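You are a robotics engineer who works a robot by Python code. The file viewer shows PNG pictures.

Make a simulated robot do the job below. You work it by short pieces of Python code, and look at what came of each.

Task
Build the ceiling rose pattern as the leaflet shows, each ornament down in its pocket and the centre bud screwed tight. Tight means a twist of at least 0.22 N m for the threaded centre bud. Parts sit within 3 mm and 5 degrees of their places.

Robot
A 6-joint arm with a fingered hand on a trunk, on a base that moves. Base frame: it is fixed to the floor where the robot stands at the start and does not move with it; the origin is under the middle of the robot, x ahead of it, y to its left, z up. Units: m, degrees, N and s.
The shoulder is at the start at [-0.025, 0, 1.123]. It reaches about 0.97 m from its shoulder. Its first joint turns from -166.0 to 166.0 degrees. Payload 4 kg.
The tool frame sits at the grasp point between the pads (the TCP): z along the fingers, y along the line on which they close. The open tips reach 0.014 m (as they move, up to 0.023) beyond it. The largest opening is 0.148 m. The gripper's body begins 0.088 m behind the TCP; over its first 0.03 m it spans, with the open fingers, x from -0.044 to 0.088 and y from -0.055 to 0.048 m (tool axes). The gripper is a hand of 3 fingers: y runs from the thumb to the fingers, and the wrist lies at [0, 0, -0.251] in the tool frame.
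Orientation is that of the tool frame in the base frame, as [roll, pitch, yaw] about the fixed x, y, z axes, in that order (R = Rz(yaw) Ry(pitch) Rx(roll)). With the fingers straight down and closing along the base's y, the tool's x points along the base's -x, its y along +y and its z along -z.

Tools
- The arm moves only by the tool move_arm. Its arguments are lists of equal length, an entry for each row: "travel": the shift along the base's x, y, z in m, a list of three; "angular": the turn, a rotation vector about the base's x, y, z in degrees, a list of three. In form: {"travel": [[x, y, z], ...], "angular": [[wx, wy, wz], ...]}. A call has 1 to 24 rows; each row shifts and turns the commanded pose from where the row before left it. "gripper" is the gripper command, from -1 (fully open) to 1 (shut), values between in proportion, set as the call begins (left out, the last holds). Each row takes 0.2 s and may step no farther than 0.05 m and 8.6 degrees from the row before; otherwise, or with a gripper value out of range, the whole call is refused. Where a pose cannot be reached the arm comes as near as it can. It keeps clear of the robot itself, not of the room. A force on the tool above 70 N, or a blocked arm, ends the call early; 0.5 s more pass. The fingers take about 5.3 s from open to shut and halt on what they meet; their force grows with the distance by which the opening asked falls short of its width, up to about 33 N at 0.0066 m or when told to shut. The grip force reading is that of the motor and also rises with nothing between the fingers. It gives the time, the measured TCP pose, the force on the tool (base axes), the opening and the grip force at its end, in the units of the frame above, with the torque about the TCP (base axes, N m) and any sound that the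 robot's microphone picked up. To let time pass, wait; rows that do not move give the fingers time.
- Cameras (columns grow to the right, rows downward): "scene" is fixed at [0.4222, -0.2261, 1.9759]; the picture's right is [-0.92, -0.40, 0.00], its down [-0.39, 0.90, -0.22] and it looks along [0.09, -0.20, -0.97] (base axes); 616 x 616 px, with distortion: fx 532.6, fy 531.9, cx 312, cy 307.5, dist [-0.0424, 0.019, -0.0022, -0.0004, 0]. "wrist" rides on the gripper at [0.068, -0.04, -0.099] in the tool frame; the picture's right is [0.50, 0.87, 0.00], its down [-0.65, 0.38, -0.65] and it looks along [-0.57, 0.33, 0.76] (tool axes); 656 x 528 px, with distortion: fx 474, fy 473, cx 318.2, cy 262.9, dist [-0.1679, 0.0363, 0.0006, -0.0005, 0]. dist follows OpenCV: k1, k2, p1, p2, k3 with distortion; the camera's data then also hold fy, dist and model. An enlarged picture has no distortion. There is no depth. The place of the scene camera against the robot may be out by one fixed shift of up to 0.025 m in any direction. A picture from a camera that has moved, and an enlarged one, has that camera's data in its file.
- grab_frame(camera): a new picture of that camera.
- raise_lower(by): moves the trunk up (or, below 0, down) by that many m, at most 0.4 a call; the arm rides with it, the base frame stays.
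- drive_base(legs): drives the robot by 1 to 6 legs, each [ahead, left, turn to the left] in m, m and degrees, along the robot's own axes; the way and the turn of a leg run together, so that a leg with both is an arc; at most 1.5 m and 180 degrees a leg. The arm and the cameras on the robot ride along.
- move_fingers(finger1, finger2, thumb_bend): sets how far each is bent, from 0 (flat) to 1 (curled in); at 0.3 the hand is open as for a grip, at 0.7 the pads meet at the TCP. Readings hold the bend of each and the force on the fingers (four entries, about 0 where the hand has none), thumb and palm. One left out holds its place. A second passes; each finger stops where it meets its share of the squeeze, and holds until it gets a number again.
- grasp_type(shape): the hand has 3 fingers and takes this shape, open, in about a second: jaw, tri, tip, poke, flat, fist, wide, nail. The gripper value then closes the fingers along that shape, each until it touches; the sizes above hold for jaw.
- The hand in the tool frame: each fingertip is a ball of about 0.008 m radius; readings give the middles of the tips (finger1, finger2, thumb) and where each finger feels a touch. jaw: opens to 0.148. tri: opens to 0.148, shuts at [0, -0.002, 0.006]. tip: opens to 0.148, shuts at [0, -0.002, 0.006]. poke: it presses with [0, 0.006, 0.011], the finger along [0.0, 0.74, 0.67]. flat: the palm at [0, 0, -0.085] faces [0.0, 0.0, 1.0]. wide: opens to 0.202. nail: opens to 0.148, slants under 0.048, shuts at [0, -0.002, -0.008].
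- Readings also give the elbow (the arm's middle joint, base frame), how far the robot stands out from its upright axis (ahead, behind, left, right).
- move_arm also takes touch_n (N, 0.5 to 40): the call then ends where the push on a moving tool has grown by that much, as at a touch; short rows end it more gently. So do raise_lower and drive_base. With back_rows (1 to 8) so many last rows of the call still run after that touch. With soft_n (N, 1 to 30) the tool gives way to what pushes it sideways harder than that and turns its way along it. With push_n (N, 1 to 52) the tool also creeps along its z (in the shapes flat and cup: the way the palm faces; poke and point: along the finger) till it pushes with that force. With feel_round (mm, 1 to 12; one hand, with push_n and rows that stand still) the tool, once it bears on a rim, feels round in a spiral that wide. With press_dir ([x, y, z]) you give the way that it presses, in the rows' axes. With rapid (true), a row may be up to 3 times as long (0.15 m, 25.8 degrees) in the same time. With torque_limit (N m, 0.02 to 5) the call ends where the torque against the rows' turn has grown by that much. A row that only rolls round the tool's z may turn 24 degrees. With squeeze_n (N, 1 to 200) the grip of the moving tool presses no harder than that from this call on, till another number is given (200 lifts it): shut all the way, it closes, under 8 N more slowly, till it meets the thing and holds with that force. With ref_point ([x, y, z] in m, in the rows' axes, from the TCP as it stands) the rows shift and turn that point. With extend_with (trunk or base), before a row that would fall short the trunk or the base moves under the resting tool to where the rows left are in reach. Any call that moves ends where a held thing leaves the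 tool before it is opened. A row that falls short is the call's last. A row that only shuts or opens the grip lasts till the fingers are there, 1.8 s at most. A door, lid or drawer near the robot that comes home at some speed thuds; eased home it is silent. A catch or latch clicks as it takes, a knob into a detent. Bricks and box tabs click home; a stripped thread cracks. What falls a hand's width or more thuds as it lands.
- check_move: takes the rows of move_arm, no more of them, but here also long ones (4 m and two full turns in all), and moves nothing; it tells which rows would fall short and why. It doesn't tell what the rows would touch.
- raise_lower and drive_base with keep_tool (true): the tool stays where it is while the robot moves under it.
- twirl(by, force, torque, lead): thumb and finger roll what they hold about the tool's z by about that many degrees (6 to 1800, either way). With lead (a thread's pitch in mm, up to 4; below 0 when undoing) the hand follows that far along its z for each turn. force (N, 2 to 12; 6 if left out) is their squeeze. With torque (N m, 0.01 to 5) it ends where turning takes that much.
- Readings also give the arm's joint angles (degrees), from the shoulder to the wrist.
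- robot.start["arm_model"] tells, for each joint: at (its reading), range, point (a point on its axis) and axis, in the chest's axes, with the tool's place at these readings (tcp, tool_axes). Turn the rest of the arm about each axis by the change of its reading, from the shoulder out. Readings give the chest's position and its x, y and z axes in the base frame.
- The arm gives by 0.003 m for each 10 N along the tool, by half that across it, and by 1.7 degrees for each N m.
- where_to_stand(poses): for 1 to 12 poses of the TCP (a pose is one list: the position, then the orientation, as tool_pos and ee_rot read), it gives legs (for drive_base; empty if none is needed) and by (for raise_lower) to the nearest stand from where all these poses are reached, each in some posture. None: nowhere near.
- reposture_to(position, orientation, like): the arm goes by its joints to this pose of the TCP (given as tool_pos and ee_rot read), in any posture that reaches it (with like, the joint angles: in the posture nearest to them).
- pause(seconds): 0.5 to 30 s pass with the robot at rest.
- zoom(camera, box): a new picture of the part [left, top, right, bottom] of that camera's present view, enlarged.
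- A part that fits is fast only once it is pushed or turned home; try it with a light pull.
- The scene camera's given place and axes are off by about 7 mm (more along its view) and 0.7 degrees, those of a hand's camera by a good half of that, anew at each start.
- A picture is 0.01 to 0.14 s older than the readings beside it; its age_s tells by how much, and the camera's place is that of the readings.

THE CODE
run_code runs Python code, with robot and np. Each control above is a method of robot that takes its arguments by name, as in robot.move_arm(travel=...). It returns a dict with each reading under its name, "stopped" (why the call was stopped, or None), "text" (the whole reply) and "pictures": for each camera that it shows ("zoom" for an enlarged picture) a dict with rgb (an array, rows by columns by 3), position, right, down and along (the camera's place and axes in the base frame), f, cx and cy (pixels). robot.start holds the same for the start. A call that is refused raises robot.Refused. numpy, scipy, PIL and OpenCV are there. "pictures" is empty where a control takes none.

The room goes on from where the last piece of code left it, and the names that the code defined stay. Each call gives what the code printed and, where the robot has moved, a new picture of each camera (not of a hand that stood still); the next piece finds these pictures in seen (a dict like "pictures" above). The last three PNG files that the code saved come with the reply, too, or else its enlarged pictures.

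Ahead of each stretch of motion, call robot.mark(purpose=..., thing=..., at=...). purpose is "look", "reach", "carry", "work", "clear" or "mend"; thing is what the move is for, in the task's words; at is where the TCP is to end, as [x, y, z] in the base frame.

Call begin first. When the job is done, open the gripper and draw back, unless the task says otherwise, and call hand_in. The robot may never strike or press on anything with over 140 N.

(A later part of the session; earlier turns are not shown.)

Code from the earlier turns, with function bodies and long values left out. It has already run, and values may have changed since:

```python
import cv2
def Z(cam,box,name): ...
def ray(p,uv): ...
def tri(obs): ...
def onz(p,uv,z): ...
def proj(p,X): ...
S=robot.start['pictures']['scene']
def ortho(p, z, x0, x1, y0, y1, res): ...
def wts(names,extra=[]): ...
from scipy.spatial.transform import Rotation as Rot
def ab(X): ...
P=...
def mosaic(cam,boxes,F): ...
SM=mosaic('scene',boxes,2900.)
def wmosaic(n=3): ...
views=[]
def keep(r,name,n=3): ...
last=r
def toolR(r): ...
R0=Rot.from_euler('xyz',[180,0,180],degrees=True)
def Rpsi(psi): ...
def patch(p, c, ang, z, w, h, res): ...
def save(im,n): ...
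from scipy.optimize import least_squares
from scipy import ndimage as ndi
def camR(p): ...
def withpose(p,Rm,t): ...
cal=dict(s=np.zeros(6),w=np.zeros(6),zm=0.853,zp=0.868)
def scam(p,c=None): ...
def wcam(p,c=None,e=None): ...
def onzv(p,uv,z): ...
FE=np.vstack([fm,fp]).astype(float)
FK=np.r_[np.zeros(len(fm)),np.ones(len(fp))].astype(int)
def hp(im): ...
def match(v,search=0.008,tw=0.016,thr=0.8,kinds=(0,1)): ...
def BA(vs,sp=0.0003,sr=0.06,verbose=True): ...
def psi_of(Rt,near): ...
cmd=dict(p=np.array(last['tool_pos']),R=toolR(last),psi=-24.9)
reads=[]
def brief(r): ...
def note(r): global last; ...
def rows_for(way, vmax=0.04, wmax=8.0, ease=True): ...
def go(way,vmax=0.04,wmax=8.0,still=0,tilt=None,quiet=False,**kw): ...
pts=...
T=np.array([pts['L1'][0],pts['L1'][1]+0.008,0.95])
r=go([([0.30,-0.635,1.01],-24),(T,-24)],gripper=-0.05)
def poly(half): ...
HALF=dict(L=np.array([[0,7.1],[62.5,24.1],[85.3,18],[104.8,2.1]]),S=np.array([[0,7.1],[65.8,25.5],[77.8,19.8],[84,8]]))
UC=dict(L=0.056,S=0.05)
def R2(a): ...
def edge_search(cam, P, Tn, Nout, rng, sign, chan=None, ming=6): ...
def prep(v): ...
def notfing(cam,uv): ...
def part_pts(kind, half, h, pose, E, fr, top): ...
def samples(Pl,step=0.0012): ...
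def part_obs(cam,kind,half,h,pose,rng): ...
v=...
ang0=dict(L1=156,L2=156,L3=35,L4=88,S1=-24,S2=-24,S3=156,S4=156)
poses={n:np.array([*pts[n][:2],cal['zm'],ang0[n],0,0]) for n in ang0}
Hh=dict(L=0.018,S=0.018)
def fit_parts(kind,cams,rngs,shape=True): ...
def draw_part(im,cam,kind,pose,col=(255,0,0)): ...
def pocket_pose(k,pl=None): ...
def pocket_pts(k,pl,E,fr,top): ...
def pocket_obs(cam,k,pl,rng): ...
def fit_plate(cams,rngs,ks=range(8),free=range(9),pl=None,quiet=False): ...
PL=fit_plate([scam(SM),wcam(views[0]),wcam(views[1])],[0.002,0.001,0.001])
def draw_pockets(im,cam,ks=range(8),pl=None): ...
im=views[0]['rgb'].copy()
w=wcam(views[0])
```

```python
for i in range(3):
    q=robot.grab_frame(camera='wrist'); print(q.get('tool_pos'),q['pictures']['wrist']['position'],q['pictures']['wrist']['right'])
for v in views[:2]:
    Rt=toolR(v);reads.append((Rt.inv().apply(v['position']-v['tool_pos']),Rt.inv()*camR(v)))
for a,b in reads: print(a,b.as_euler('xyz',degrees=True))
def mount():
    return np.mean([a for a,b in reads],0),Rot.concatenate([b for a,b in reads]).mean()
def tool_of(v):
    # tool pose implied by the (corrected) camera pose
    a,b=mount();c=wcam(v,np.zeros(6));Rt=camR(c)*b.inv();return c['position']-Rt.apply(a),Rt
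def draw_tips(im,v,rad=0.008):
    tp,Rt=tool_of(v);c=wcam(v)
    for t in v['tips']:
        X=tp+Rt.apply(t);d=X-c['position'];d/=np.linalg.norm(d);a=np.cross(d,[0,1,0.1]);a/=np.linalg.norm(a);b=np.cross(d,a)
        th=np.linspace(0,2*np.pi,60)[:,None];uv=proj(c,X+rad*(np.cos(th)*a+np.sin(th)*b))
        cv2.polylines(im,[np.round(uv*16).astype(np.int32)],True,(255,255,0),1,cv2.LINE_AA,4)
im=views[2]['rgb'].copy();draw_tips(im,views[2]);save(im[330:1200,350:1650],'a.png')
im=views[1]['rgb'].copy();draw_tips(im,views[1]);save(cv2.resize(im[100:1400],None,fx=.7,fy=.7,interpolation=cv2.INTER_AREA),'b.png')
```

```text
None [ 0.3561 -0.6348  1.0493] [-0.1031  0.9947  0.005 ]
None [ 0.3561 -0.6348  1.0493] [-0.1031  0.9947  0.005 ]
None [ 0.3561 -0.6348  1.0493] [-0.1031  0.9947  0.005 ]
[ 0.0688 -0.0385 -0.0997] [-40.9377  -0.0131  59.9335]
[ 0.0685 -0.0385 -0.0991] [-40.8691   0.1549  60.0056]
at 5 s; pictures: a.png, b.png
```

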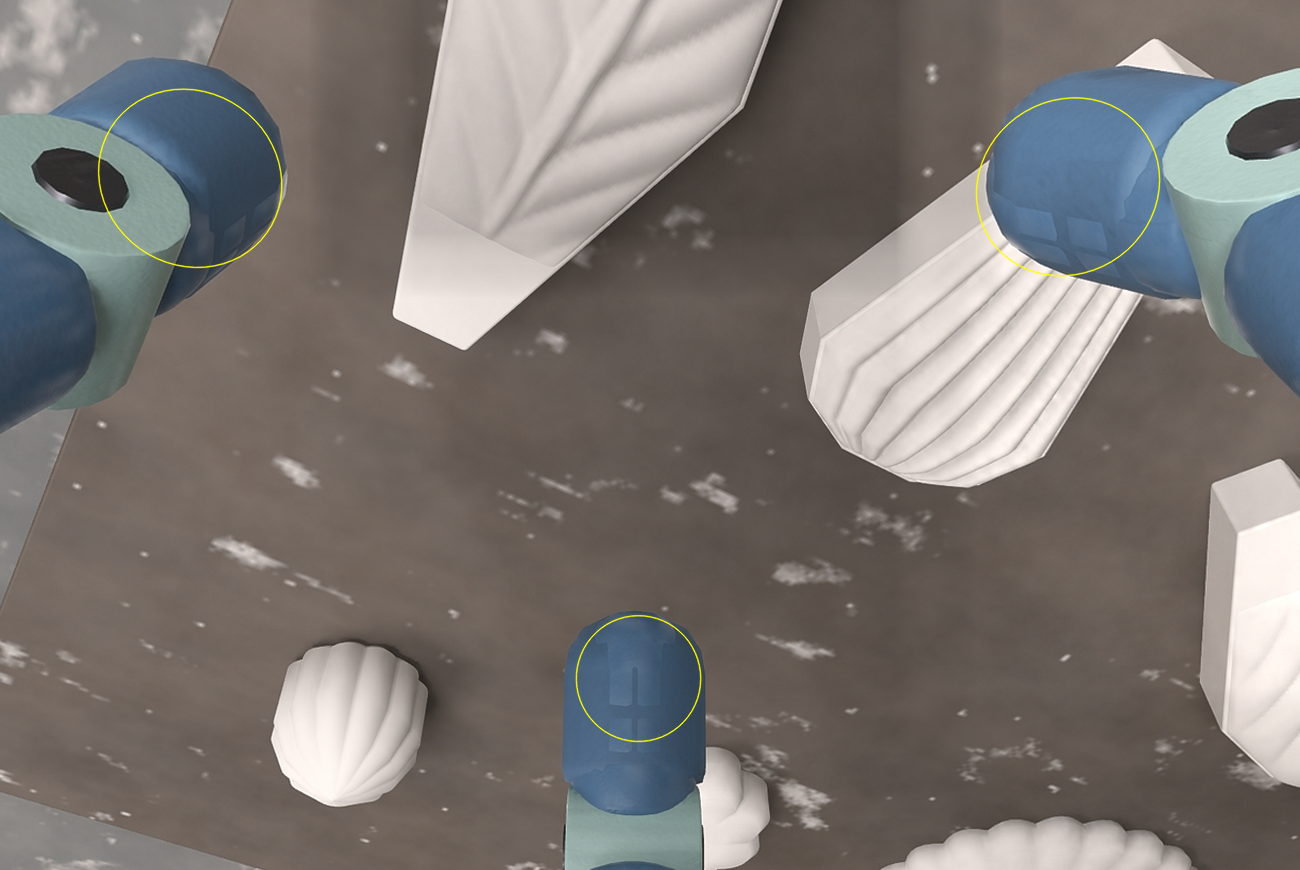

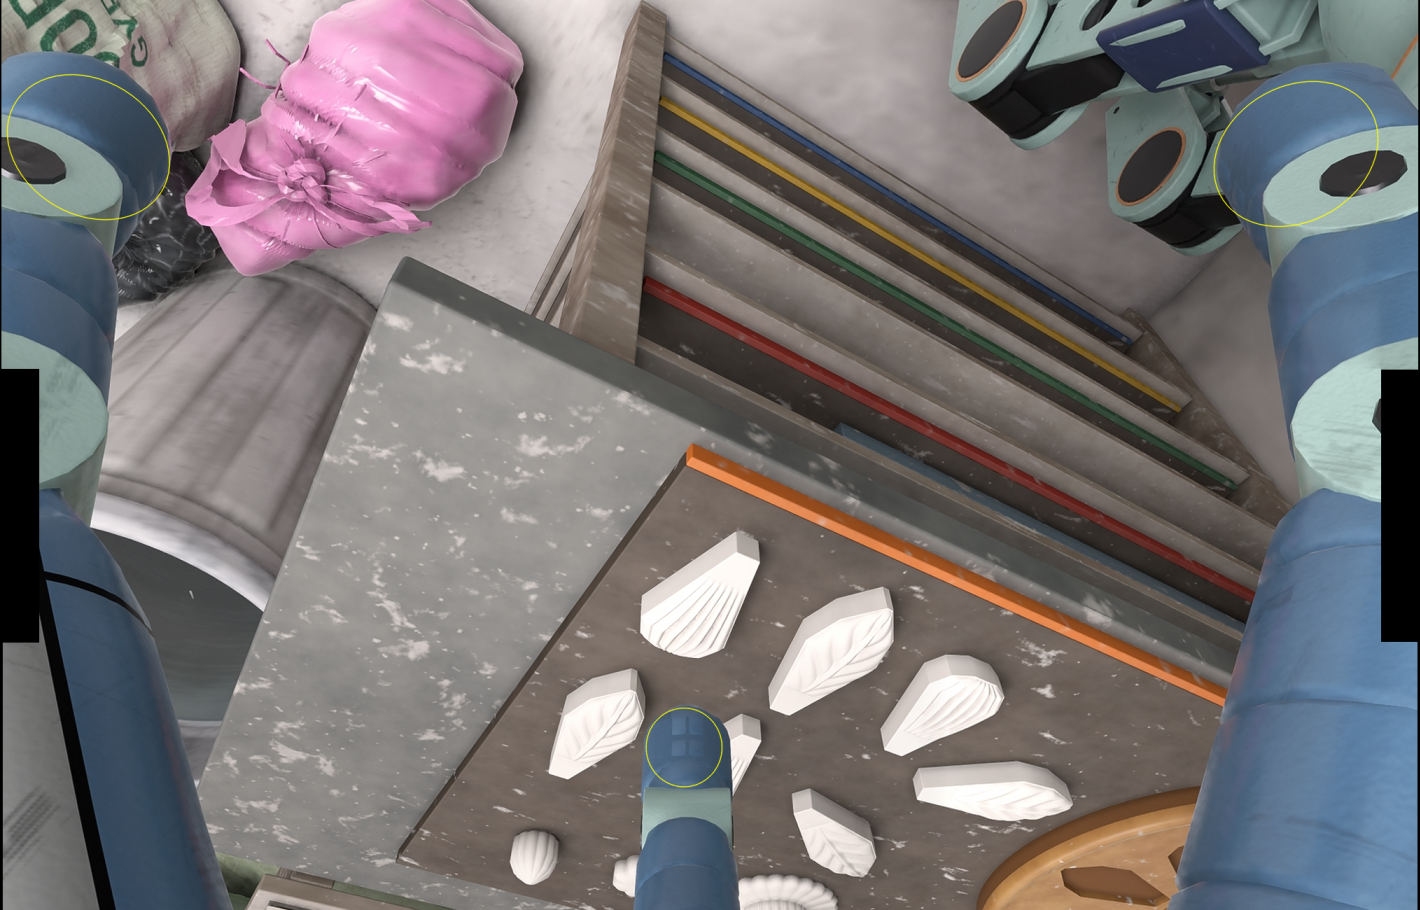

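```python
def keep(r,name,n=3):
    m=wmosaic(n); m['tool_pos']=np.array(r['tool_pos']); m['ee_rot']=np.array(r['ee_rot']); m['name']=name; m['tips']=np.array(r['fingertips']);m['cmd']=np.r_[cmd['p'],cmd['psi']]
    Rt=toolR(m);reads.append((Rt.inv().apply(m['position']-m['tool_pos']),Rt.inv()*camR(m)))
    views.append(prep(m)); return m
v=views[2];Rt=toolR(v);reads.append((Rt.inv().apply(v['position']-v['tool_pos']),Rt.inv()*camR(v)))
for a,b in reads: print(a,b.as_euler('xyz',degrees=True))
def sdist(Pl,q):
    A=Pl;B=np.roll(Pl,-1,0);t=np.clip(((q-A)*(B-A)).sum(1)/((B-A)**2).sum(1),0,1);C=A+(B-A)*t[:,None];d=np.linalg.norm(C-q,axis=1);i=d.argmin()
    ins=np.all((B-A)[:,0]*(q-A)[:,1]-(B-A)[:,1]*(q-A)[:,0]>0)
    return d[i]*(-1 if ins else 1),C[i]
def tips_at(c,thdir,r): return [np.array(c)+r*R2(thdir+a)[:,0] for a in(0,120,240)]
Pl=poly(HALF['L'])
for td in(-90,-85,-80):
  for uc in(0.051,0.054,0.057):
    o=least_squares(lambda x:[sdist(Pl,q)[0]-0.008 for q in tips_at([uc,x[0]],td,x[1])],[0,0.04])
    print(td,uc,o.x*1e3,o.fun*1e3,[np.round(sdist(Pl,q)[1]*1e3,1) for q in tips_at([uc,o.x[0]],td,o.x[1])])
Ps=poly(HALF['S'])
o=least_squares(lambda x:[sdist(Ps,q)[0]-0.008 for q in tips_at([x[0],0],0,x[1])],[0.06,0.04]);print(o.x,[np.round(sdist(Ps,q)[1]*1e3,1) for q in tips_at([o.x[0],0],0,o.x[1])])
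for dr in(0,0.002,0.004):
    q=tips_at([o.x[0],0],0,o.x[1]+dr)[1]+[PL[6],0];print('gap to leaf',sdist(Pl,R2(-45)@q-[PL[5],0])[0]-0.008)
```

```text
[ 0.0688 -0.0385 -0.0997] [-40.9377  -0.0131  59.9335]
[ 0.0685 -0.0385 -0.0991] [-40.8691   0.1549  60.0056]
[ 0.0687 -0.0386 -0.0988] [-40.7977  -0.0352  60.0839]
-90 0.051 [ 6.1746 35.3378] [-0.0184 -2.97    2.9608] [array([ 53.1, -21.5]), array([80.3, 19. ]), array([23.3, 13.3])]
-90 0.054 [ 5.8347 35.8271] [-0.0136 -2.1931  2.1864] [array([ 56.1, -22.3]), array([83.6, 18.1]), array([25.7, 13.9])]
-90 0.057 [ 5.323  36.3551] [ 0.1941 -1.2336  1.2738] [array([ 59.2, -23.1]), array([84.9, 17.8]), array([28. , 14.6])]
-85 0.051 [ 5.7903 36.0258] [ 0.0515 -0.7225  0.7763] [array([ 56.3, -22.3]), array([78.7, 19.4]), array([20.7, 12.6])]
-85 0.054 [ 5.4542 36.469 ] [-0.0037  0.0519 -0.0557] [array([ 59.3, -23.2]), array([81.8, 18.6]), array([23.1, 13.2])]
-85 0.057 [ 5.1279 36.8961] [-0.0639  0.8245 -0.8886] [array([ 61.8, -23.8]), array([84.9, 17.8]), array([25.4, 13.9])]
-80 0.051 [ 5.4435 36.7005] [-0.2255  1.4189 -1.6488] [array([ 59.4, -23.2]), array([76.7, 19.9]), array([18.2, 11.9])]
-80 0.054 [ 5.1242 37.0807] [-0.3359  2.1818 -2.5315] [array([ 61.8, -23.8]), array([79.8, 19.1]), array([20.6, 12.5])]
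-80 0.057 [ 5.1727 36.969 ] [-0.4309  2.899  -3.3443] [array([ 61.8, -23.8]), array([82.6, 18.4]), array([23.5, 13.3])]
[0.0595 0.0321] [array([83.5,  0. ]), array([45.6, 20.1]), array([ 45.6, -20.1])]
gap to leaf 0.008728502994235714
gap to leaf 0.006728543484868772
gap to leaf 0.004728583975501825
at 5 s; pictures: none, as the robot has not moved
```

```python
def tilt_of(Rt,psi): return np.degrees((Rt*Rpsi(psi).inv()).as_rotvec())
def leaf_grip(pose,side,near,hb=0.0125):
    c=pose[:2]+R2(pose[3])@np.array([0.0525-UC['L'],-side*0.0056]);psi=pose[3]+side*84.2+90
    return np.r_[c,pose[2]+hb+0.006],psi+360*np.round((near-psi)/360)
def to_cmd(v,T,psi):
    tp,Rt=tool_of(v);ps=psi_of(Rt,v['cmd'][3])
    return v['cmd'][:3]+T-tp,v['cmd'][3]+psi-ps,-tilt_of(Rt,ps)
def state(v):
    tp,Rt=tool_of(v);ps=psi_of(Rt,v['cmd'][3]);print('tool',tp,'psi %.2f'%ps,'tilt',tilt_of(Rt,ps)[:2],'minus cmd',(tp-v['cmd'][:3])*1e3,'%.2f'%(ps-v['cmd'][3]),'minus read',(tp-v['tool_pos'])*1e3)
def gr(r): return float(1-2*(2*(r-0.008))/0.148)
T,psi=leaf_grip(poses['L1'],1,-24);state(views[2])
P,ps,tl=to_cmd(views[2],T,psi);print(T,psi,P,ps,tl)
r=go([(P+[0,0,0.03],ps),(P,ps)],vmax=0.015,gripper=gr(0.0425),tilt=tl,still=1)
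v=keep(r,'L1lo');print(match(v,0.004,kinds=(0,)));BA(views);state(v)
def refit():
    for k in 'LS':
        if any(n[0]==k for n in poses): fit_parts(k,[scam(SM)]+[wcam(v) for v in views[:4]],[0.003,0.002,0.001,0.0007])
refit();print(leaf_grip(poses['L1'],1,-24))
im=v['rgb'].copy();draw_tips(im,v);draw_part(im,wcam(v),'L',poses['L1']);save(im[200:1400,350:1650],'a.png')
```

```text
Traceback (most recent call last):
  File "code19", line 12, in <module>
    T,psi=leaf_grip(poses['L1'],1,-24);state(views[2])
                                       ~~~~~^^^^^^^^^^
  File "code19", line 10, in state
    tp,Rt=tool_of(v);ps=psi_of(Rt,v['cmd'][3]);print('tool',tp,'psi %.2f'%ps,'tilt',tilt_of(Rt,ps)[:2],'minus cmd',(tp-v['cmd'][:3])*1e3,'%.2f'%(ps-v['cmd'][3]),'minus read',(tp-v['tool_pos'])*1e3)
                                  ~^^^^^^^
KeyError: 'cmd'
at 5 s; pictures: none, as the robot has not moved
```

```python
views[2]['cmd']=np.r_[cmd['p'],cmd['psi']]
T,psi=leaf_grip(poses['L1'],1,-24);state(views[2])
P,ps,tl=to_cmd(views[2],T,psi);print(T,psi,P,ps,tl)
r=go([(P+[0,0,0.03],ps),(P,ps)],vmax=0.015,gripper=gr(0.0425),tilt=tl,still=1)
v=keep(r,'L1lo');print(match(v,0.004,kinds=(0,)));BA(views);state(v)
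def refit():
    for k in 'LS':
        for n in poses: poses[n][2]=cal['zm']
        fit_parts(k,[scam(SM)]+[wcam(v) for v in views[:4]],[0.003,0.002,0.001,0.0007])
refit();print(leaf_grip(poses['L1'],1,-24))
im=v['rgb'].copy();draw_tips(im,v);draw_part(im,wcam(v),'L',poses['L1']);save(im[200:1400,350:1650],'a.png')
```

```text
tool [ 0.4341 -0.6272  0.9501] psi -23.99 tilt [0.2629 0.2496] minus cmd [-0.708  -1.3547  0.0969] 0.01 minus read [-0.0819 -0.3054 -0.2031]
[ 0.4367 -0.6308  0.8706] -30.22987093770797 [ 0.4374 -0.6295  0.8705] -30.242185990983177 [-0.2629 -0.2496  0.0004]
stop: None | t 6.8 pos [0.4365, -0.6309, 0.8714] rot [-179.8, 0.3, 149.6] F [0.6, 0.1, 0.3] T [-0.01, 0.01, 0.01] w 0.0673 gf 0.0 ff [0.0, 0.1, 0.0, 0.1, 0.0, 0.0] 
 tips [[0.0379, 0.0212, 0.0061], [-0.0369, 0.0212, 0.0053], [-0.0002, -0.0417, 0.0058]] bend [0.51, 0.51, 0.52] J [28.6, 38.7, 0.0, 93.8, 5.4, 40.6, -117.1]
   joints allow a turn about the tool's z of [290.0, -50.0]
39
s [ -3.9405  -3.5168 -12.7364] [ 0.5669 -0.7451 -0.326 ] sd [1.3019 1.1868 3.0416]
w [-2.2385  1.3706 -0.5085] [-0.2438 -0.1083 -0.3879] sd [0.9    2.0457 2.2801] [0.0309 0.0474 0.0512]
z [0.852 0.868] [0.0029 0.0202]
start 201 med 0.049 [-0.07 -0.03 -0.  ] [-0.008 -0.015 -0.037]
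stand 174 med 0.065 [ 0.03  0.07 -0.14] [-0.046  0.009 -0.019]
L1hi 96 med 0.048 [0.53 0.07 0.26] [ 0.028 -0.007  0.1  ]
L1lo 39 med 0.041 [-0.49 -0.11 -0.11] [ 0.025 -0.    -0.038]
tool [ 0.4375 -0.632   0.8709] psi -30.29 tilt [-0.3339 -0.0541] minus cmd [ 0.1086 -2.4818  0.3558] -0.05 minus read [ 1.0396 -1.0529 -0.5146]
L 2350 med 0.07519891488758927 [  0.       6.8797  61.8203  23.865   84.9063  17.8122 104.6184   1.966 ] 0.015813233247873457
S 1441 med 0.08797251058534349 [ 0.      6.931  65.771  25.8667 77.7013 19.9406 83.5787  8.1683] 0.015757474829068915
(array([ 0.4378, -0.6315,  0.8705]), np.float64(-30.249370396102165))
at 7 s; pictures: scene, wrist, a.png
```

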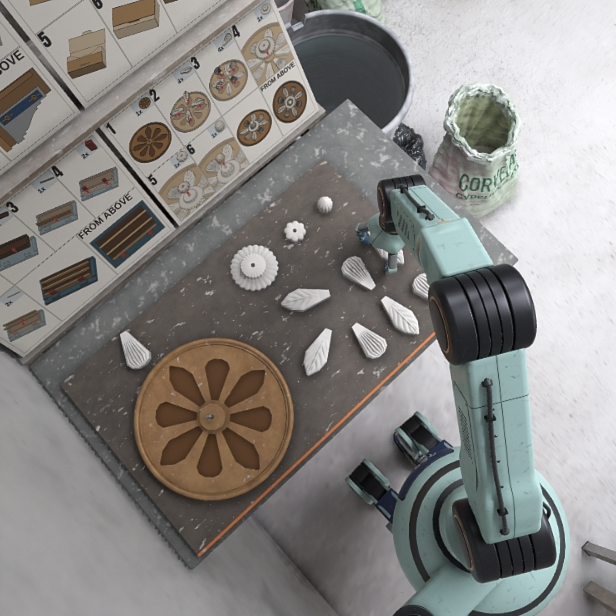

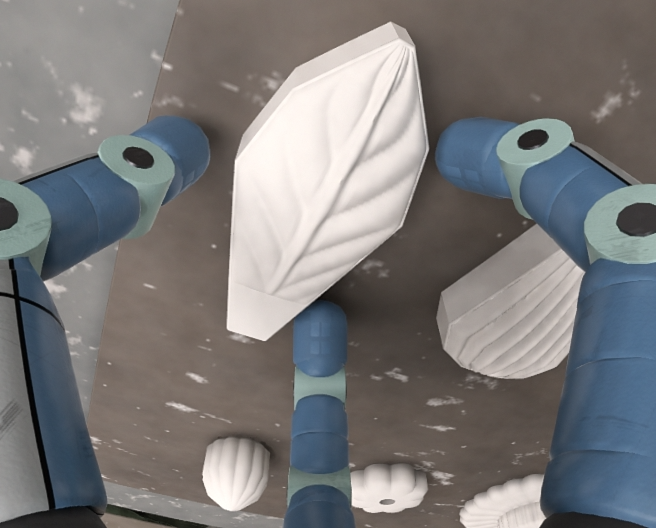

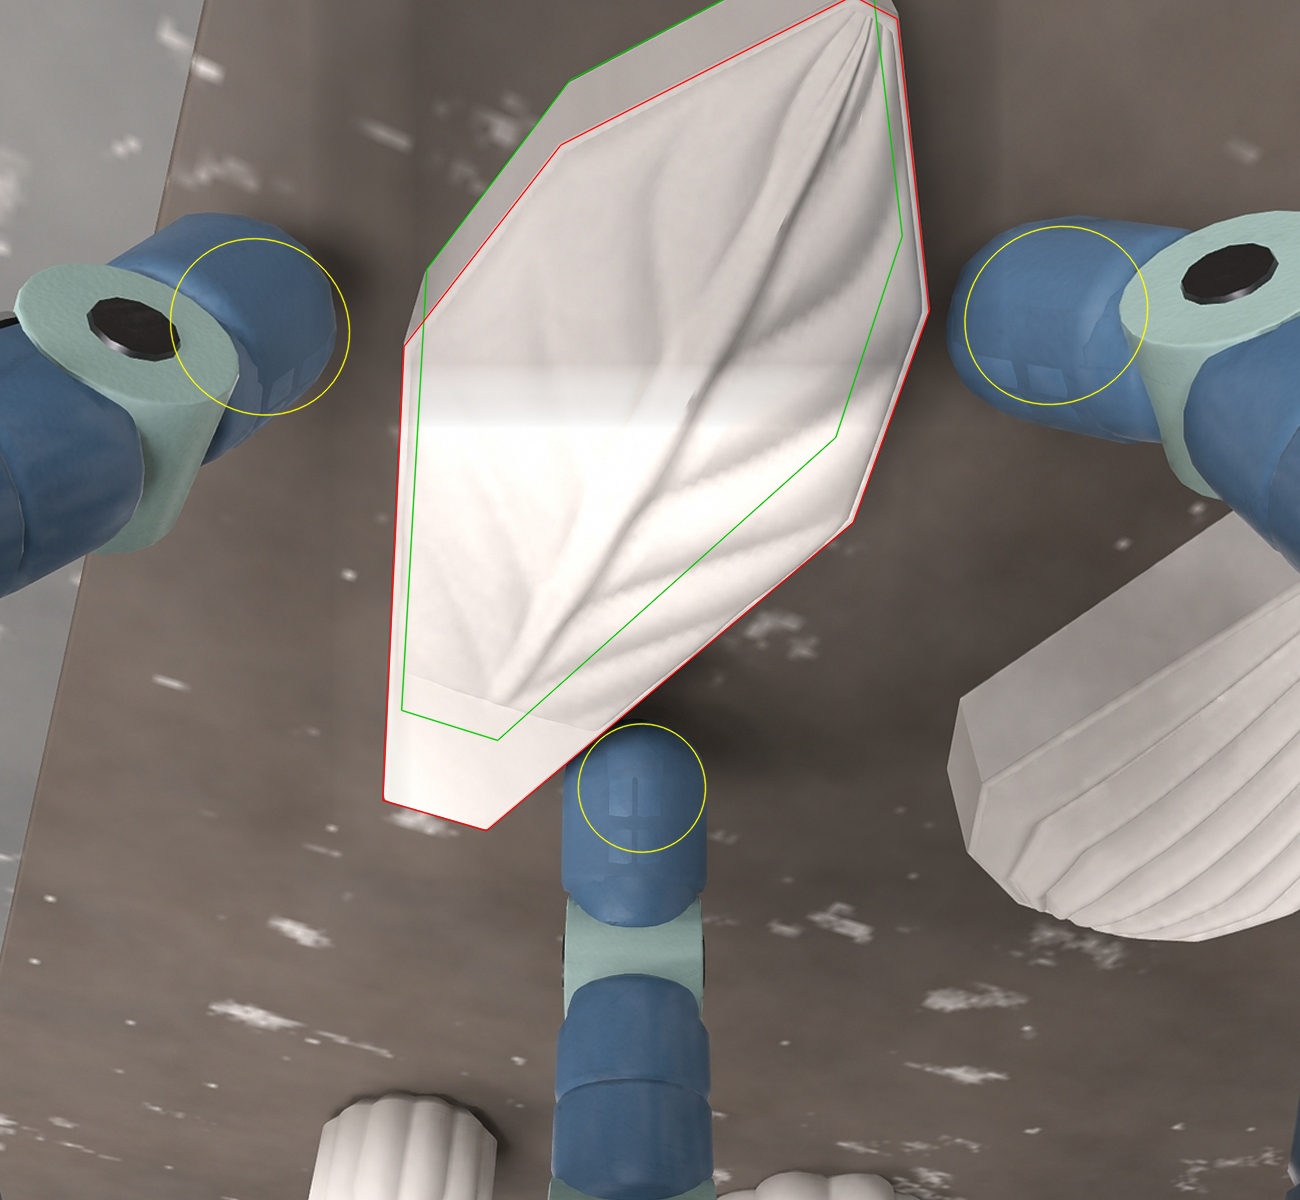

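```python
r=go([(cmd['p']+[0,0.0013,-0.0003],cmd['psi'])],gripper=1,squeeze_n=10,still=4)
v=keep(r,'L1grip');print(match(v,0.004,kinds=(0,)))
def localize(v,sp=0.0006,sr=0.12):
    sc=scam(SM);i=v['m'][:,0].astype(int);z=np.where(FK[i]==0,cal['zm'],cal['zp']);X=onzv(sc,FE[i],z)
    def f(e):
        d=(X-onzv(wcam(v,None,e),v['m'][:,1:],z))[:,:2]/0.0001;n=np.linalg.norm(d,axis=1,keepdims=True)+1e-9
        return np.r_[(d/n*np.sqrt(2*np.log1p(n**2/2))).ravel(),e[:3]/sp,e[3:]/np.radians(sr)]
    v['e']=least_squares(f,np.zeros(6),x_scale=0.001).x;print('e',v['e'][:3]*1e3,np.degrees(v['e'][3:]))
def fit_one(cam,kind,pose,rngs=(0.004,0.003,0.002,0.001,0.0006),sz=0.001,st=1.0,quiet=False):
    p0=pose.copy();p=pose.copy()
    for rng in rngs:
        E,fr,top,uv,n,ppm=part_obs(cam,kind,HALF[kind],Hh[kind],p,rng);s=max(0.1,rng*250)
        def f(x):
            d=((proj(cam,part_pts(kind,HALF[kind],Hh[kind],x,E,fr,top)[0])-uv)*n).sum(1)/ppm*1e3/s
            return np.r_[np.sign(d)*np.sqrt(np.log1p(d*d))*0.5,(x[2]-p0[2])/sz,(x[4:]-p0[4:])/np.radians(st)]
        o=least_squares(f,p,x_scale=[.001,.001,.001,1,.01,.01]);p=o.x
    if not quiet: print('part',len(E),'med %.3f'%(np.median(np.abs(o.fun[:-3]))*2*s),p[:4],'tilt',np.degrees(p[4:]))
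    return p
localize(v);state(v);print(poses['L1'])
pp=fit_one(wcam(v),'L',poses['L1'])
im=v['rgb'].copy();draw_tips(im,v);draw_part(im,wcam(v),'L',pp);save(im[100:1300,350:1650],'a.png')
```

```text
stop: None | t 8.3 pos [0.4384, -0.629, 0.8708] rot [-179.8, 0.3, 149.6] F [0.4, 0.2, 0.2] T [-0.02, 0.0, 0.02] w 0.0498 gf 10.1 ff [8.5, 4.6, 0.0, 0.0, 11.6, 0.0] 
 tips [[0.0257, 0.0183, 0.0054], [-0.0237, 0.0149, 0.0042], [-0.0001, -0.0342, 0.0056]] bend [0.58, 0.6, 0.56] J [28.4, 38.7, 0.0, 93.9, 5.4, 40.4, -117.0]
   mean force [-0.02, -0.09, -0.02]
   touch [[0.0242, 0.0134, 0.0048], [-0.0223, 0.0098, 0.0032], [0.0009, -0.0296, 0.006]]
   joints allow a turn about the tool's z of [290.0, -50.0]
36
e [ 0.7135  0.3501 -0.9426] [0.0841 0.0055 0.093 ]
tool [ 0.4383 -0.6302  0.8698] psi -30.29 tilt [-0.3008 -0.0448] minus cmd [ 0.8644 -2.061  -0.407 ] -0.05 minus read [-0.1046 -1.2321 -0.9773]
[  0.4323  -0.6352   0.852  155.5506   0.       0.    ]
part 155 med 0.018 [  0.434   -0.6367   0.8529 149.7832] tilt [ 0.5047 -0.5032]
at 8 s; pictures: scene, wrist, a.png
```

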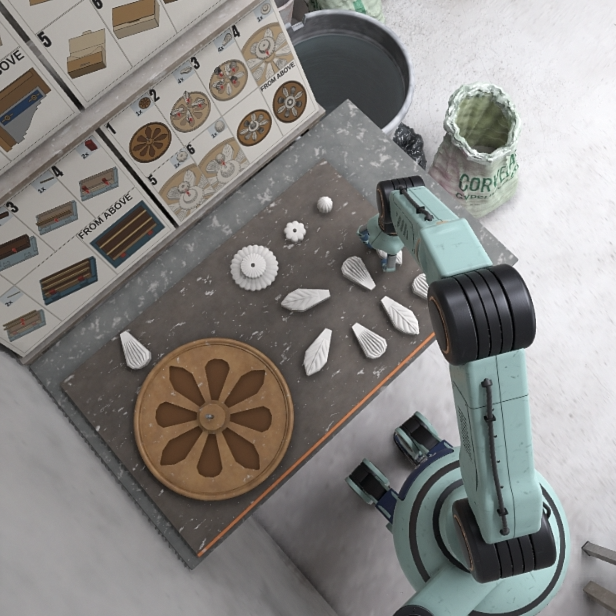

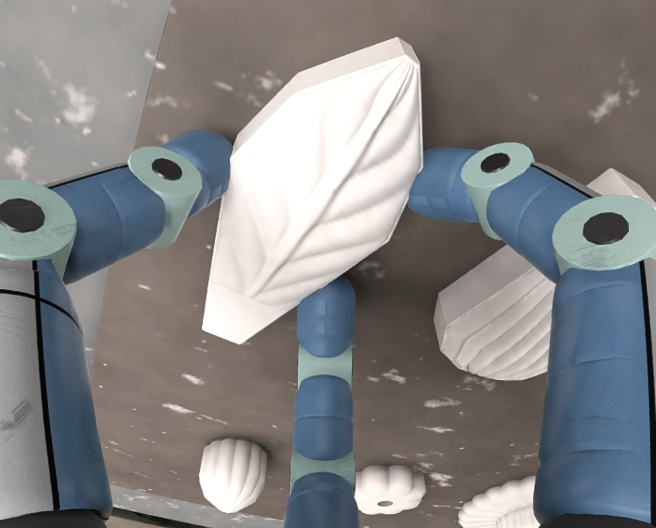

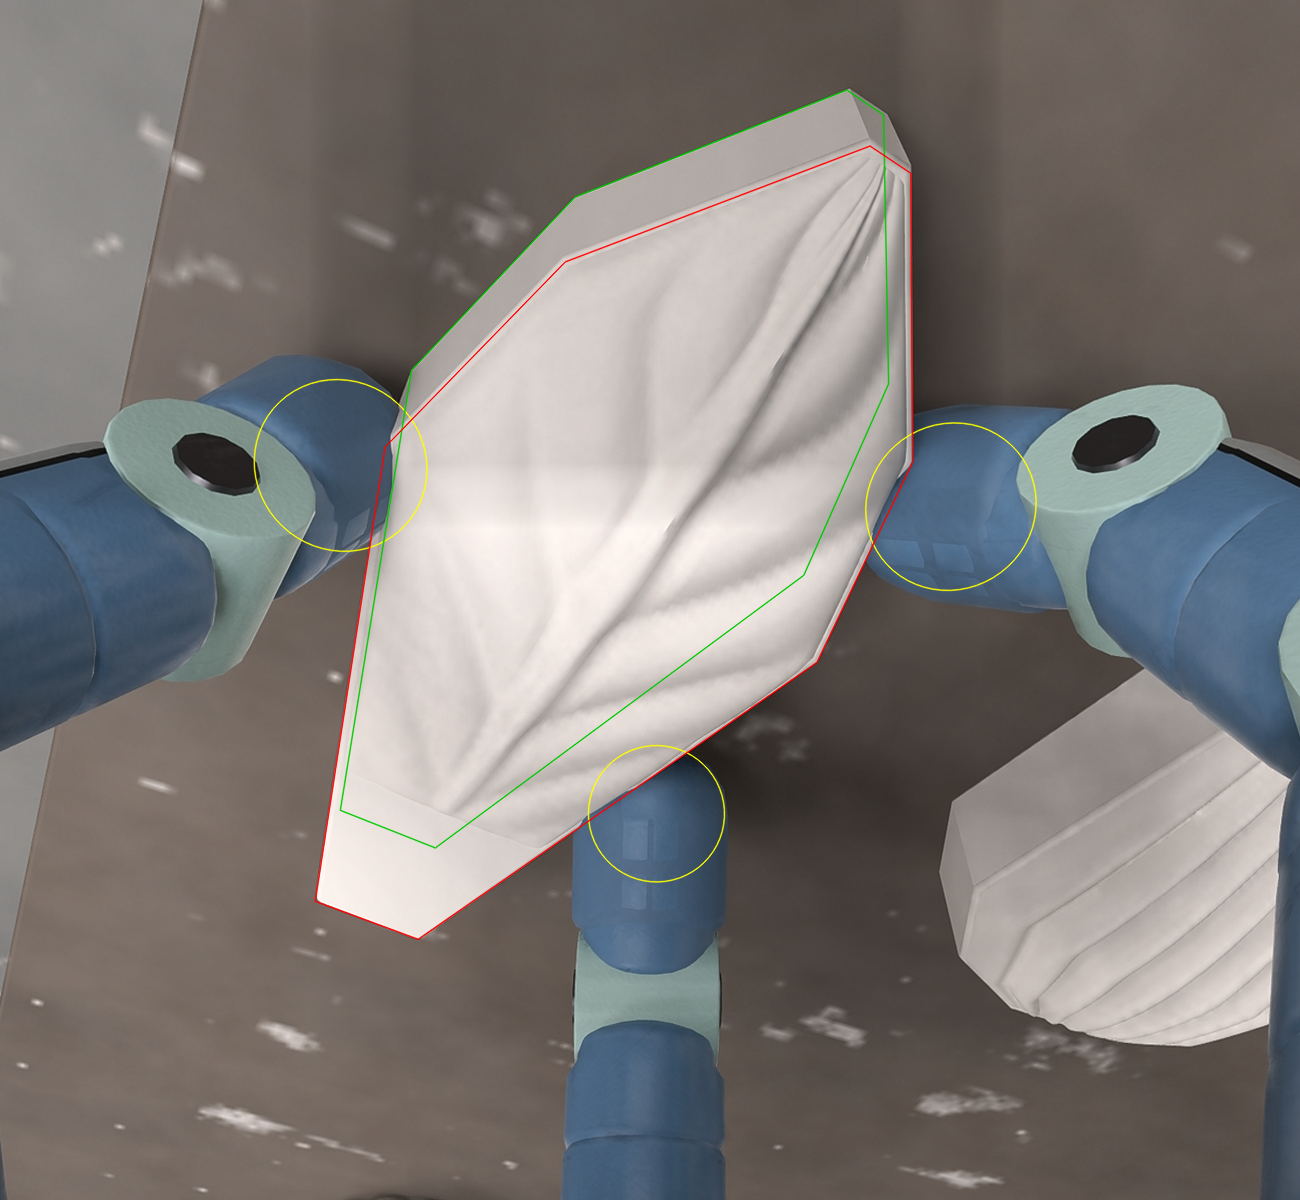

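```python
def poseR(p): return Rot.from_rotvec([p[4],p[5],0])*Rot.from_euler('z',p[3],degrees=True)
def split(dR,near):
    M=dR.as_matrix();a=np.degrees(np.arctan2(M[1,0]-M[0,1],M[0,0]+M[1,1]));a+=360*np.round((near-a)/360)
    return a,np.degrees((dR*Rot.from_euler('z',-a,degrees=True)).as_rotvec())
def to_cmd(v,T,psi):
    tp,Rt=tool_of(v);a,tl=split(Rpsi(psi)*Rt.inv(),psi-v['cmd'][3])
    return v['cmd'][:3]+T-tp,v['cmd'][3]+a,tl
def held_cmd(v,pp,goal,dnear=0):
    tp,Rt=tool_of(v);dR=poseR(goal)*poseR(pp).inv();T=goal[:3]+dR.apply(tp-pp[:3]);a,tl=split(dR,dnear)
    return v['cmd'][:3]+T-tp,v['cmd'][3]+a,tl
PL=fit_plate([scam(SM),wcam(views[0]),wcam(views[1])],[0.003,0.002,0.001,0.001]);cal['zp']=PL[3]
goal=pocket_pose(4)[1];goal[2]=PL[3]+0.005
P,ps,tl=held_cmd(v,pp,goal);print(P,ps,tl)
def carry_guess(v0,pp,v1):
    c0=wcam(v0);c1=wcam(v1);dR=camR(c1)*camR(c0).inv();t=c1['position']+dR.apply(pp[:3]-c0['position']);a,tl=split(dR*poseR(pp),pp[3])
    return np.r_[t,a,np.radians(tl[:2])]
robot.mark(purpose='carry',thing='leaf ornament 1',at=(P-[0,0,0.01]).tolist())
v0=v;p0=cmd['p'].copy()
r=go([(p0+[0,0,0.045],cmd['psi']),(p0+(P-p0)*0.1+[0,0,0.055],cmd['psi']),(P+[0,0,0.03],ps),(P,ps)],vmax=0.03,tilt=tl,still=2)
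v=keep(r,'L1hover');print(match(v,0.005));localize(v);state(v)
g_=carry_guess(v0,pp,v);print(g_[:4],np.degrees(g_[4:]))
pp=fit_one(wcam(v),'L',g_)
pl=fit_plate([wcam(v)],[0.002,0.001,0.0006],free=[0,1,2,3])
im=v['rgb'].copy();draw_pockets(im,wcam(v));draw_part(im,wcam(v),'L',pp);save(im[100:1400,350:1650],'a.png')
```

```text
plate 1713 med 0.020 [  0.6259  -0.1623 -24.3865   0.8691] [ 4.8733 34.2884 34.2991  0.6073  0.6038]
[ 0.5466 -0.1159  0.8913] -24.411889476493226 [-0.5532  0.4494 -0.    ]
stop: None | t 13.2 pos [0.5489, -0.118, 0.8885] rot [-179.4, 0.4, 155.3] F [-0.5, -0.5, -0.8] T [0.0, -0.03, 0.0] w 0.0499 gf 9.7 ff [8.9, 4.3, 0.1, 0.0, 13.2, 0.1] 
 tips [[0.0254, 0.0157, 0.0051], [-0.0243, 0.0139, 0.0047], [0.0, -0.0356, 0.0051]] bend [0.58, 0.6, 0.56] J [-35.1, 26.5, 0.0, 116.4, -10.0, 31.2, -46.8]
   mean force [0.05, -0.2, -1.14]
   touch [[0.0243, 0.0109, 0.005], [-0.0217, 0.0079, 0.0063], [0.0007, -0.0306, 0.0057]]
   joints allow a turn about the tool's z of [220.0, -120.0]
25
e [0.8641 0.9983 0.1337] [ 0.1089  0.0526 -0.114 ]
tool [ 0.5497 -0.1179  0.8892] psi -24.75 tilt [-0.6831 -0.0993] minus cmd [ 3.17   -1.9434 -2.1386] -0.34 minus read [0.8208 0.1169 0.6502]
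[  0.5461  -0.125    0.8724 155.3334] [ 0.1471 -0.4858]
part 154 med 0.016 [  0.545   -0.1263   0.8721 155.8405] tilt [0.9629 0.2014]
plate 584 med 0.027 [  0.6259  -0.1623 -24.397    0.869 ] [ 4.8733 34.2884 34.2991  0.6073  0.6038]
at 13 s; pictures: scene, wrist, a.png
```

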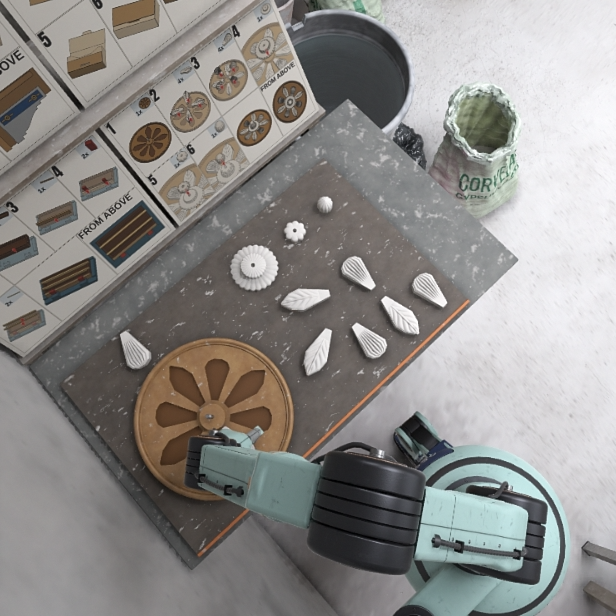

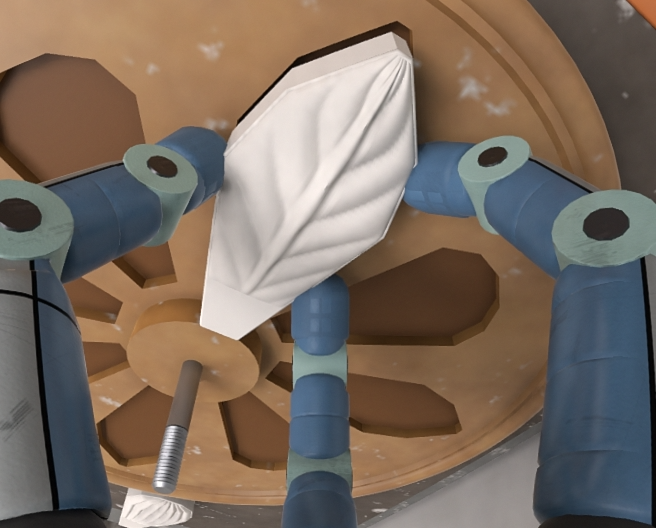

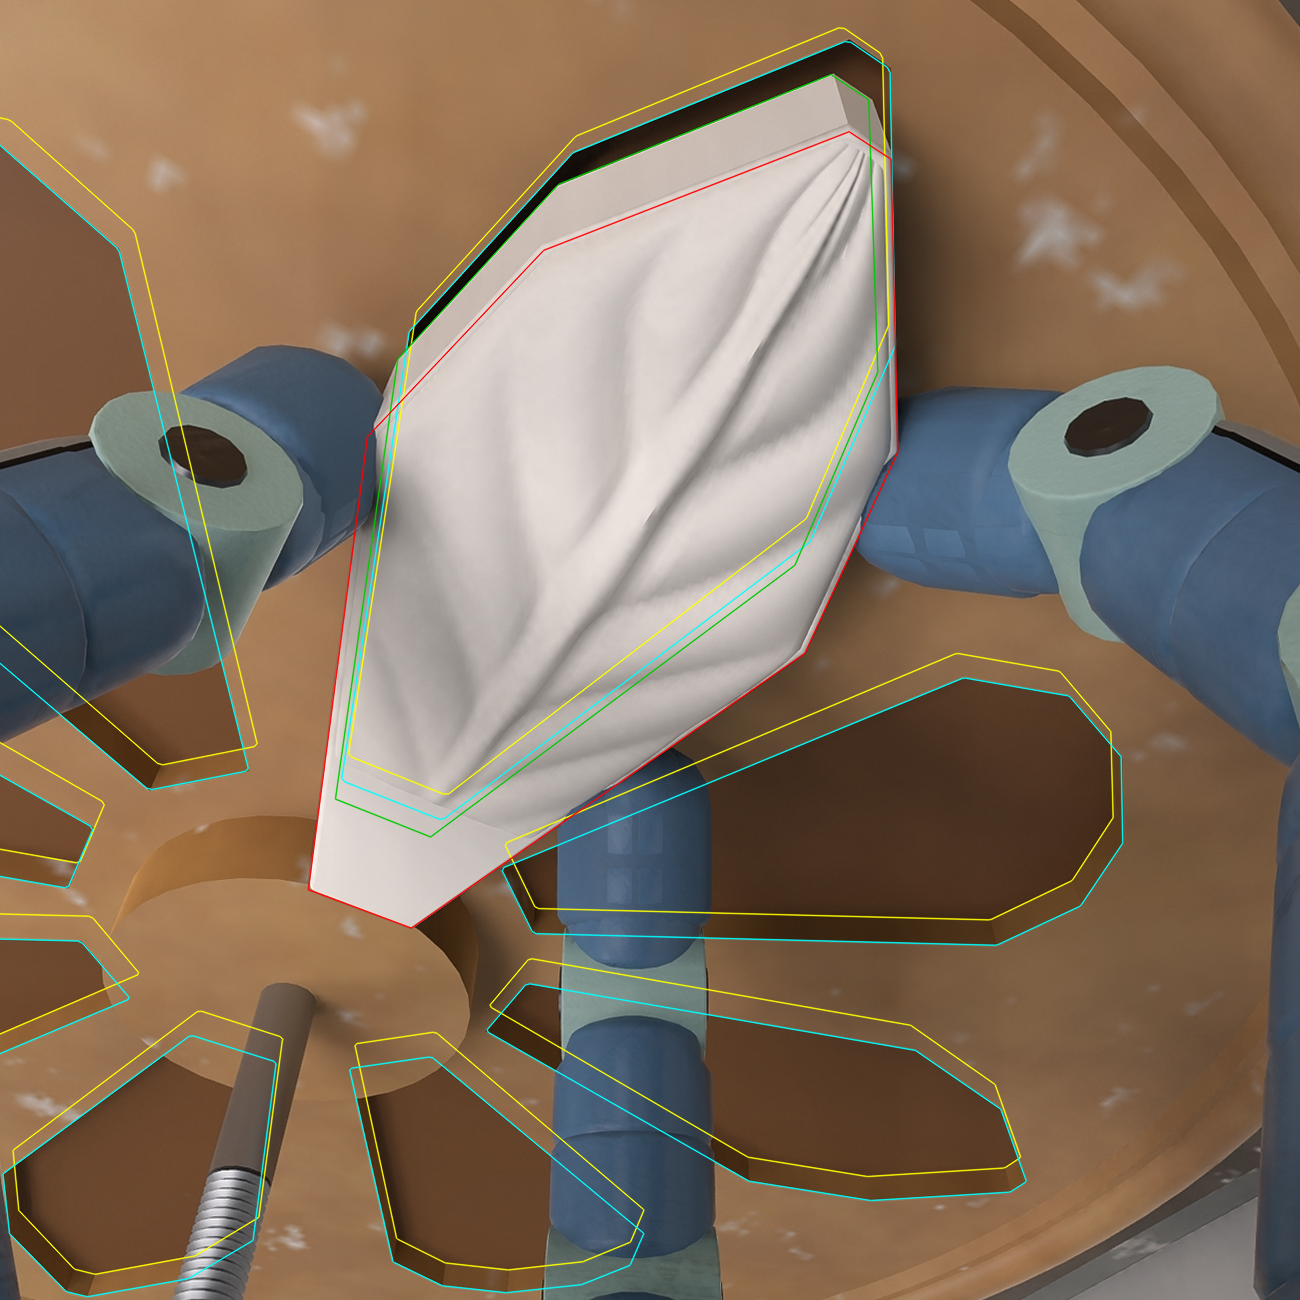

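```python
va=views[3];ima=va['rgb'].copy();draw_part(ima,wcam(va),'L',poses['L1'])
imb=v['rgb'].copy();draw_part(imb,wcam(v),'L',pp)
def cr(im,x,y): return cv2.resize(im[y:y+180,x:x+220],None,fx=3,fy=3,interpolation=cv2.INTER_CUBIC)
save(np.vstack([np.hstack([cr(va['rgb'],1080,120),cr(ima,1080,120)]),np.hstack([cr(v['rgb'],1060,150),cr(imb,1060,150)])]),'a.png')
print(fit_one(wcam(va),'L',poses['L1']),poses['L1'])
print(pocket_pose(4,pl))
```

```text
part 184 med 0.022 [  0.4323  -0.6352   0.852  155.4997] tilt [-0.1761  0.1581]
[  0.4323  -0.6352   0.852  155.4997  -0.0031   0.0028] [  0.4323  -0.6352   0.852  155.5506   0.       0.    ]
('L', array([  0.5436,  -0.125 ,   0.8641, 155.603 ,   0.    ,   0.    ]))
at 13 s; pictures: a.png
```

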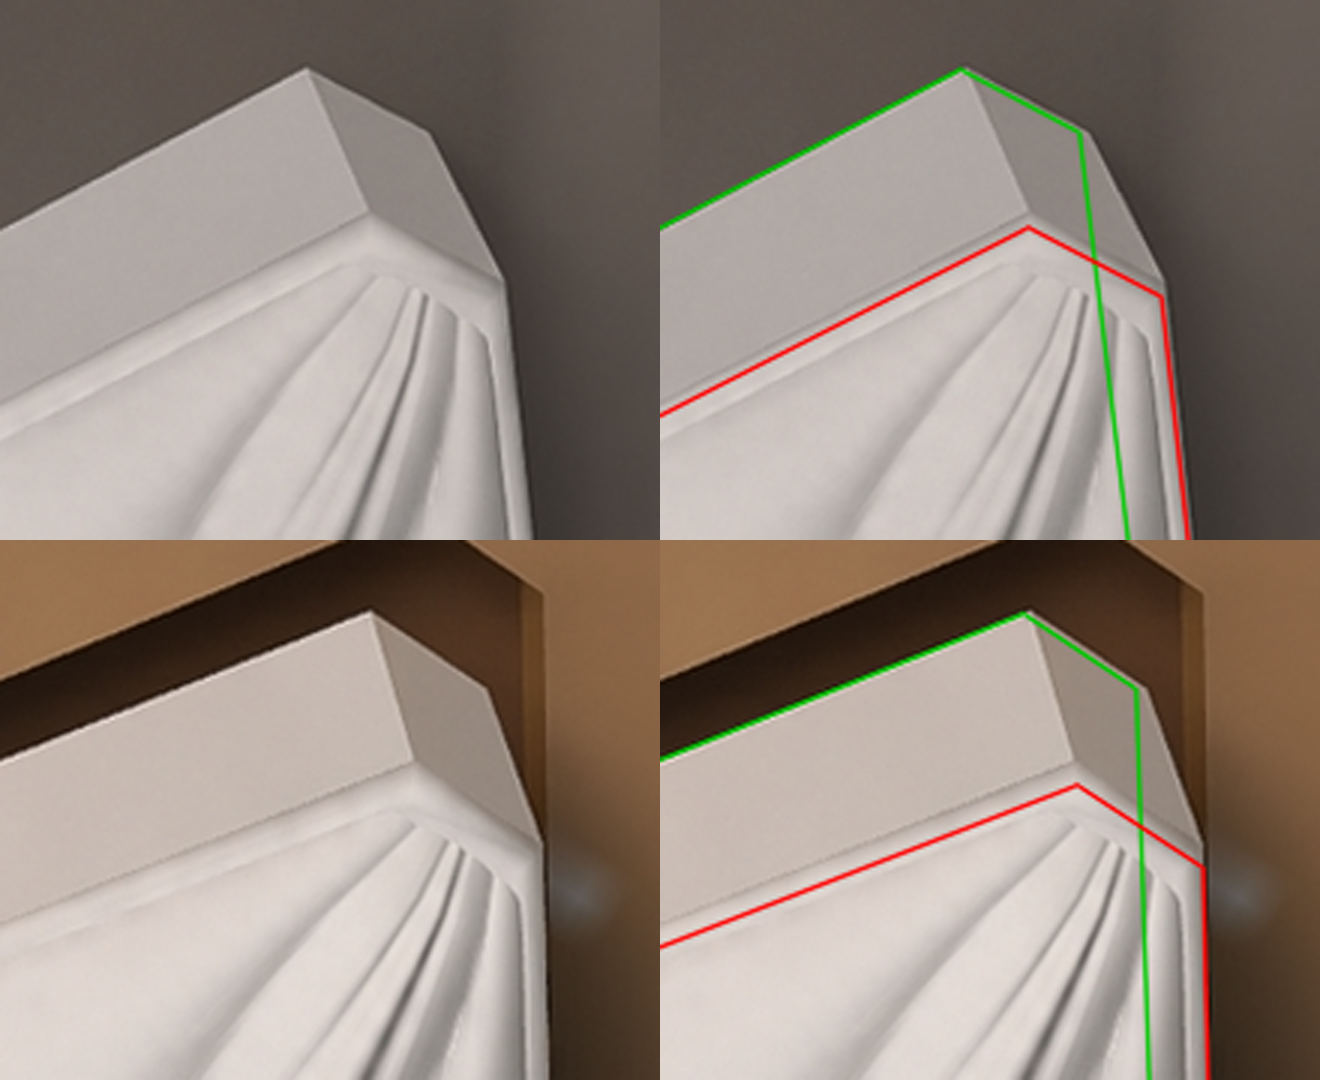

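```python
HALF=dict(L=np.array([[0,7,],[62,24],[85,18],[105,2.]]),S=np.array([[0,7],[66,26],[78,20],[84,8.]]))
FIL=np.array([0.0003,0.0148])  # inset of top silhouette, height of the side wall
def part_pts(kind,half,h,pose,E,fr,top,fil=None):
    fil=FIL if fil is None else fil
    Pl=poly(half)-[UC[kind],0];A=Pl[E];B=Pl[(E+1)%len(Pl)];q=A+(B-A)*fr[:,None];t=(B-A)/np.linalg.norm(B-A,axis=1,keepdims=True)
    Rm=Rot.from_rotvec([pose[4],pose[5],0])*Rot.from_euler('z',pose[3],degrees=True)
    z0=np.zeros(len(E));n=np.c_[t[:,1],-t[:,0],z0]
    return Rm.apply(np.c_[q,np.where(top==2,fil[1],top*h)]-n*(fil[0]*(top==1))[:,None])+pose[:3],Rm.apply(np.c_[t,z0]),Rm.apply(n)
def pocket_pts(k,pl,E,fr,top):
    kind,pose=pocket_pose(k,pl);P,Tn,N=part_pts(kind,HALF[kind],pl[4],pose,E,fr,top,fil=[0,0])
    return P+N*pl[7+k%2],Tn,N
def inner_obs(cam,kind,pose,rng=0.0005):
    E,fr=samples(poly(HALF[kind]));top=np.full(len(E),2.);P,Tn,N=part_pts(kind,HALF[kind],Hh[kind],pose,E,fr,top)
    d=cam['position']-P;d/=np.linalg.norm(d,axis=1,keepdims=True);c=(N*d).sum(1)
    uv,n,ok,ppm=edge_search(cam,P,Tn,N,rng,-1,ming=2.5)
    ok&=notfing(cam,uv)&(c>0.12)
    return E[ok],fr[ok],top[ok],uv[ok],n[ok],ppm[ok]
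def all_obs(cam,kind,pose,rng,inner):
    a=part_obs(cam,kind,HALF[kind],Hh[kind],pose,rng)
    if not inner: return a
    b=inner_obs(cam,kind,pose,max(rng,0.0006));return tuple(np.concatenate([x,y]) for x,y in zip(a,b))
for rng in(0.001,0.0006):
    obs=[(k,c,all_obs(c,n[0],poses[n],rng,True)) for k,n in enumerate(['L1','S1']) for c in [wcam(views[2]),wcam(views[3])]]
    def f(x):
        R=[]
        for k,c,(E,fr,top,uv,n,ppm) in obs:
            kind='LS'[k];p=np.array([x[3*k],x[3*k+1],cal['zm'],x[3*k+2],0,0])
            R.append(((proj(c,part_pts(kind,HALF[kind],x[6],p,E,fr,top,x[7:9])[0])-uv)*n).sum(1)/ppm*1e3)
        return np.concatenate(R)
    o=least_squares(f,np.r_[poses['L1'][[0,1,3]],poses['S1'][[0,1,3]],Hh['L'],FIL],loss='cauchy',f_scale=0.1,x_scale='jac')
    poses['L1'][[0,1,3]]=o.x[:3];poses['S1'][[0,1,3]]=o.x[3:6];Hh['L']=Hh['S']=o.x[6];FIL=o.x[7:9]
    print(o.x[:6],o.x[6:]*1e3,np.median(np.abs(o.fun)))
i=0
for k,c,(E,fr,top,uv,n,ppm) in obs:
    d=o.fun[i:i+len(E)];i+=len(E);print([(int(e),int(t),round(float(np.median(d[(E==e)&(top==t)])),2)) for e,t in sorted(set(zip(E,top)))])
def fit_one(cam,kind,pose,rngs=(0.004,0.003,0.002,0.001,0.0008,0.0006),sz=0.0015,st=1.5,quiet=False):
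    p0=pose.copy();p=pose.copy()
    for rng in rngs:
        E,fr,top,uv,n,ppm=all_obs(cam,kind,p,rng,rng<0.001);s=max(0.05,rng*250 if rng>0.0007 else 0)
        def f(x):
            d=((proj(cam,part_pts(kind,HALF[kind],Hh[kind],x,E,fr,top)[0])-uv)*n).sum(1)/ppm*1e3/s
            return np.r_[np.sign(d)*np.sqrt(np.log1p(d*d))*0.5,(x[2]-p0[2])/sz,(x[4:]-p0[4:])/np.radians(st)]
        o=least_squares(f,p,x_scale=[.001,.001,.001,1,.01,.01]);p=o.x
    if not quiet: print('part',len(E),'med %.3f'%(np.median(np.abs(o.fun[:-3]))*2*s),p[:4],'tilt',np.degrees(p[4:]))
    return p
fit_one(wcam(views[3]),'L',poses['L1'])
fit_one(wcam(views[4]),'L',np.array([0.434,-0.6367,0.8529,149.78,0,0]))
pp=fit_one(wcam(v),'L',pp)
PL=fit_plate([wcam(v),scam(SM)],[0.001,0.0006]);pl=fit_plate([wcam(v)],[0.001,0.0006],free=[0,1,2,3]);print(pocket_pose(4,pl))
```

```text
[  0.4323  -0.6352 155.5506   0.4734  -0.5603 -24.3517] [15.8132  0.3    15.8868] 0.1638969040307064
[  0.4326  -0.6352 155.5476   0.4734  -0.5601 -24.3481] [15.2693  0.0204 15.1591] 0.03256206327607932
[(0, 1, 0.07), (1, 1, 0.03), (2, 1, -0.02), (4, 0, -0.06), (4, 2, -0.02), (5, 0, -0.05), (5, 2, -0.01), (6, 1, -0.03), (7, 1, -0.05)]
[(0, 1, -0.06), (1, 1, -0.0), (2, 1, -0.05), (3, 0, -0.05), (3, 2, 0.02), (4, 0, 0.04), (4, 2, -0.0), (5, 0, 0.02), (5, 2, 0.02), (6, 1, 0.02), (7, 1, -0.16)]
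[(0, 0, -0.01), (0, 2, 0.01), (1, 0, -0.03), (1, 2, -0.02), (2, 1, -0.0), (3, 1, 0.07), (4, 1, -0.3), (5, 1, 0.03), (6, 1, 0.05), (7, 0, -0.28)]
[(0, 0, 0.12), (0, 2, -0.01), (1, 0, 0.04), (1, 2, -0.03), (2, 1, 0.0)]
part 225 med 0.016 [  0.4326  -0.6352   0.8521 155.5408] tilt [-0.0783 -0.1113]
part 194 med 0.015 [  0.4343  -0.6367   0.8529 149.8242] tilt [ 0.9524 -1.1391]
part 195 med 0.021 [  0.5454  -0.1262   0.8721 155.8958] tilt [ 1.5361 -0.3573]
plate 1271 med 0.012 [  0.6259  -0.1623 -24.3897   0.869 ] [ 5.0037 34.1199 34.1146  0.5026  0.5052]
plate 596 med 0.012 [  0.6259  -0.1623 -24.3952   0.8691] [ 5.0037 34.1199 34.1146  0.5026  0.5052]
('L', array([  0.5438,  -0.1251,   0.8641, 155.6048,   0.    ,   0.    ]))
at 13 s; pictures: none, as the robot has not moved
```

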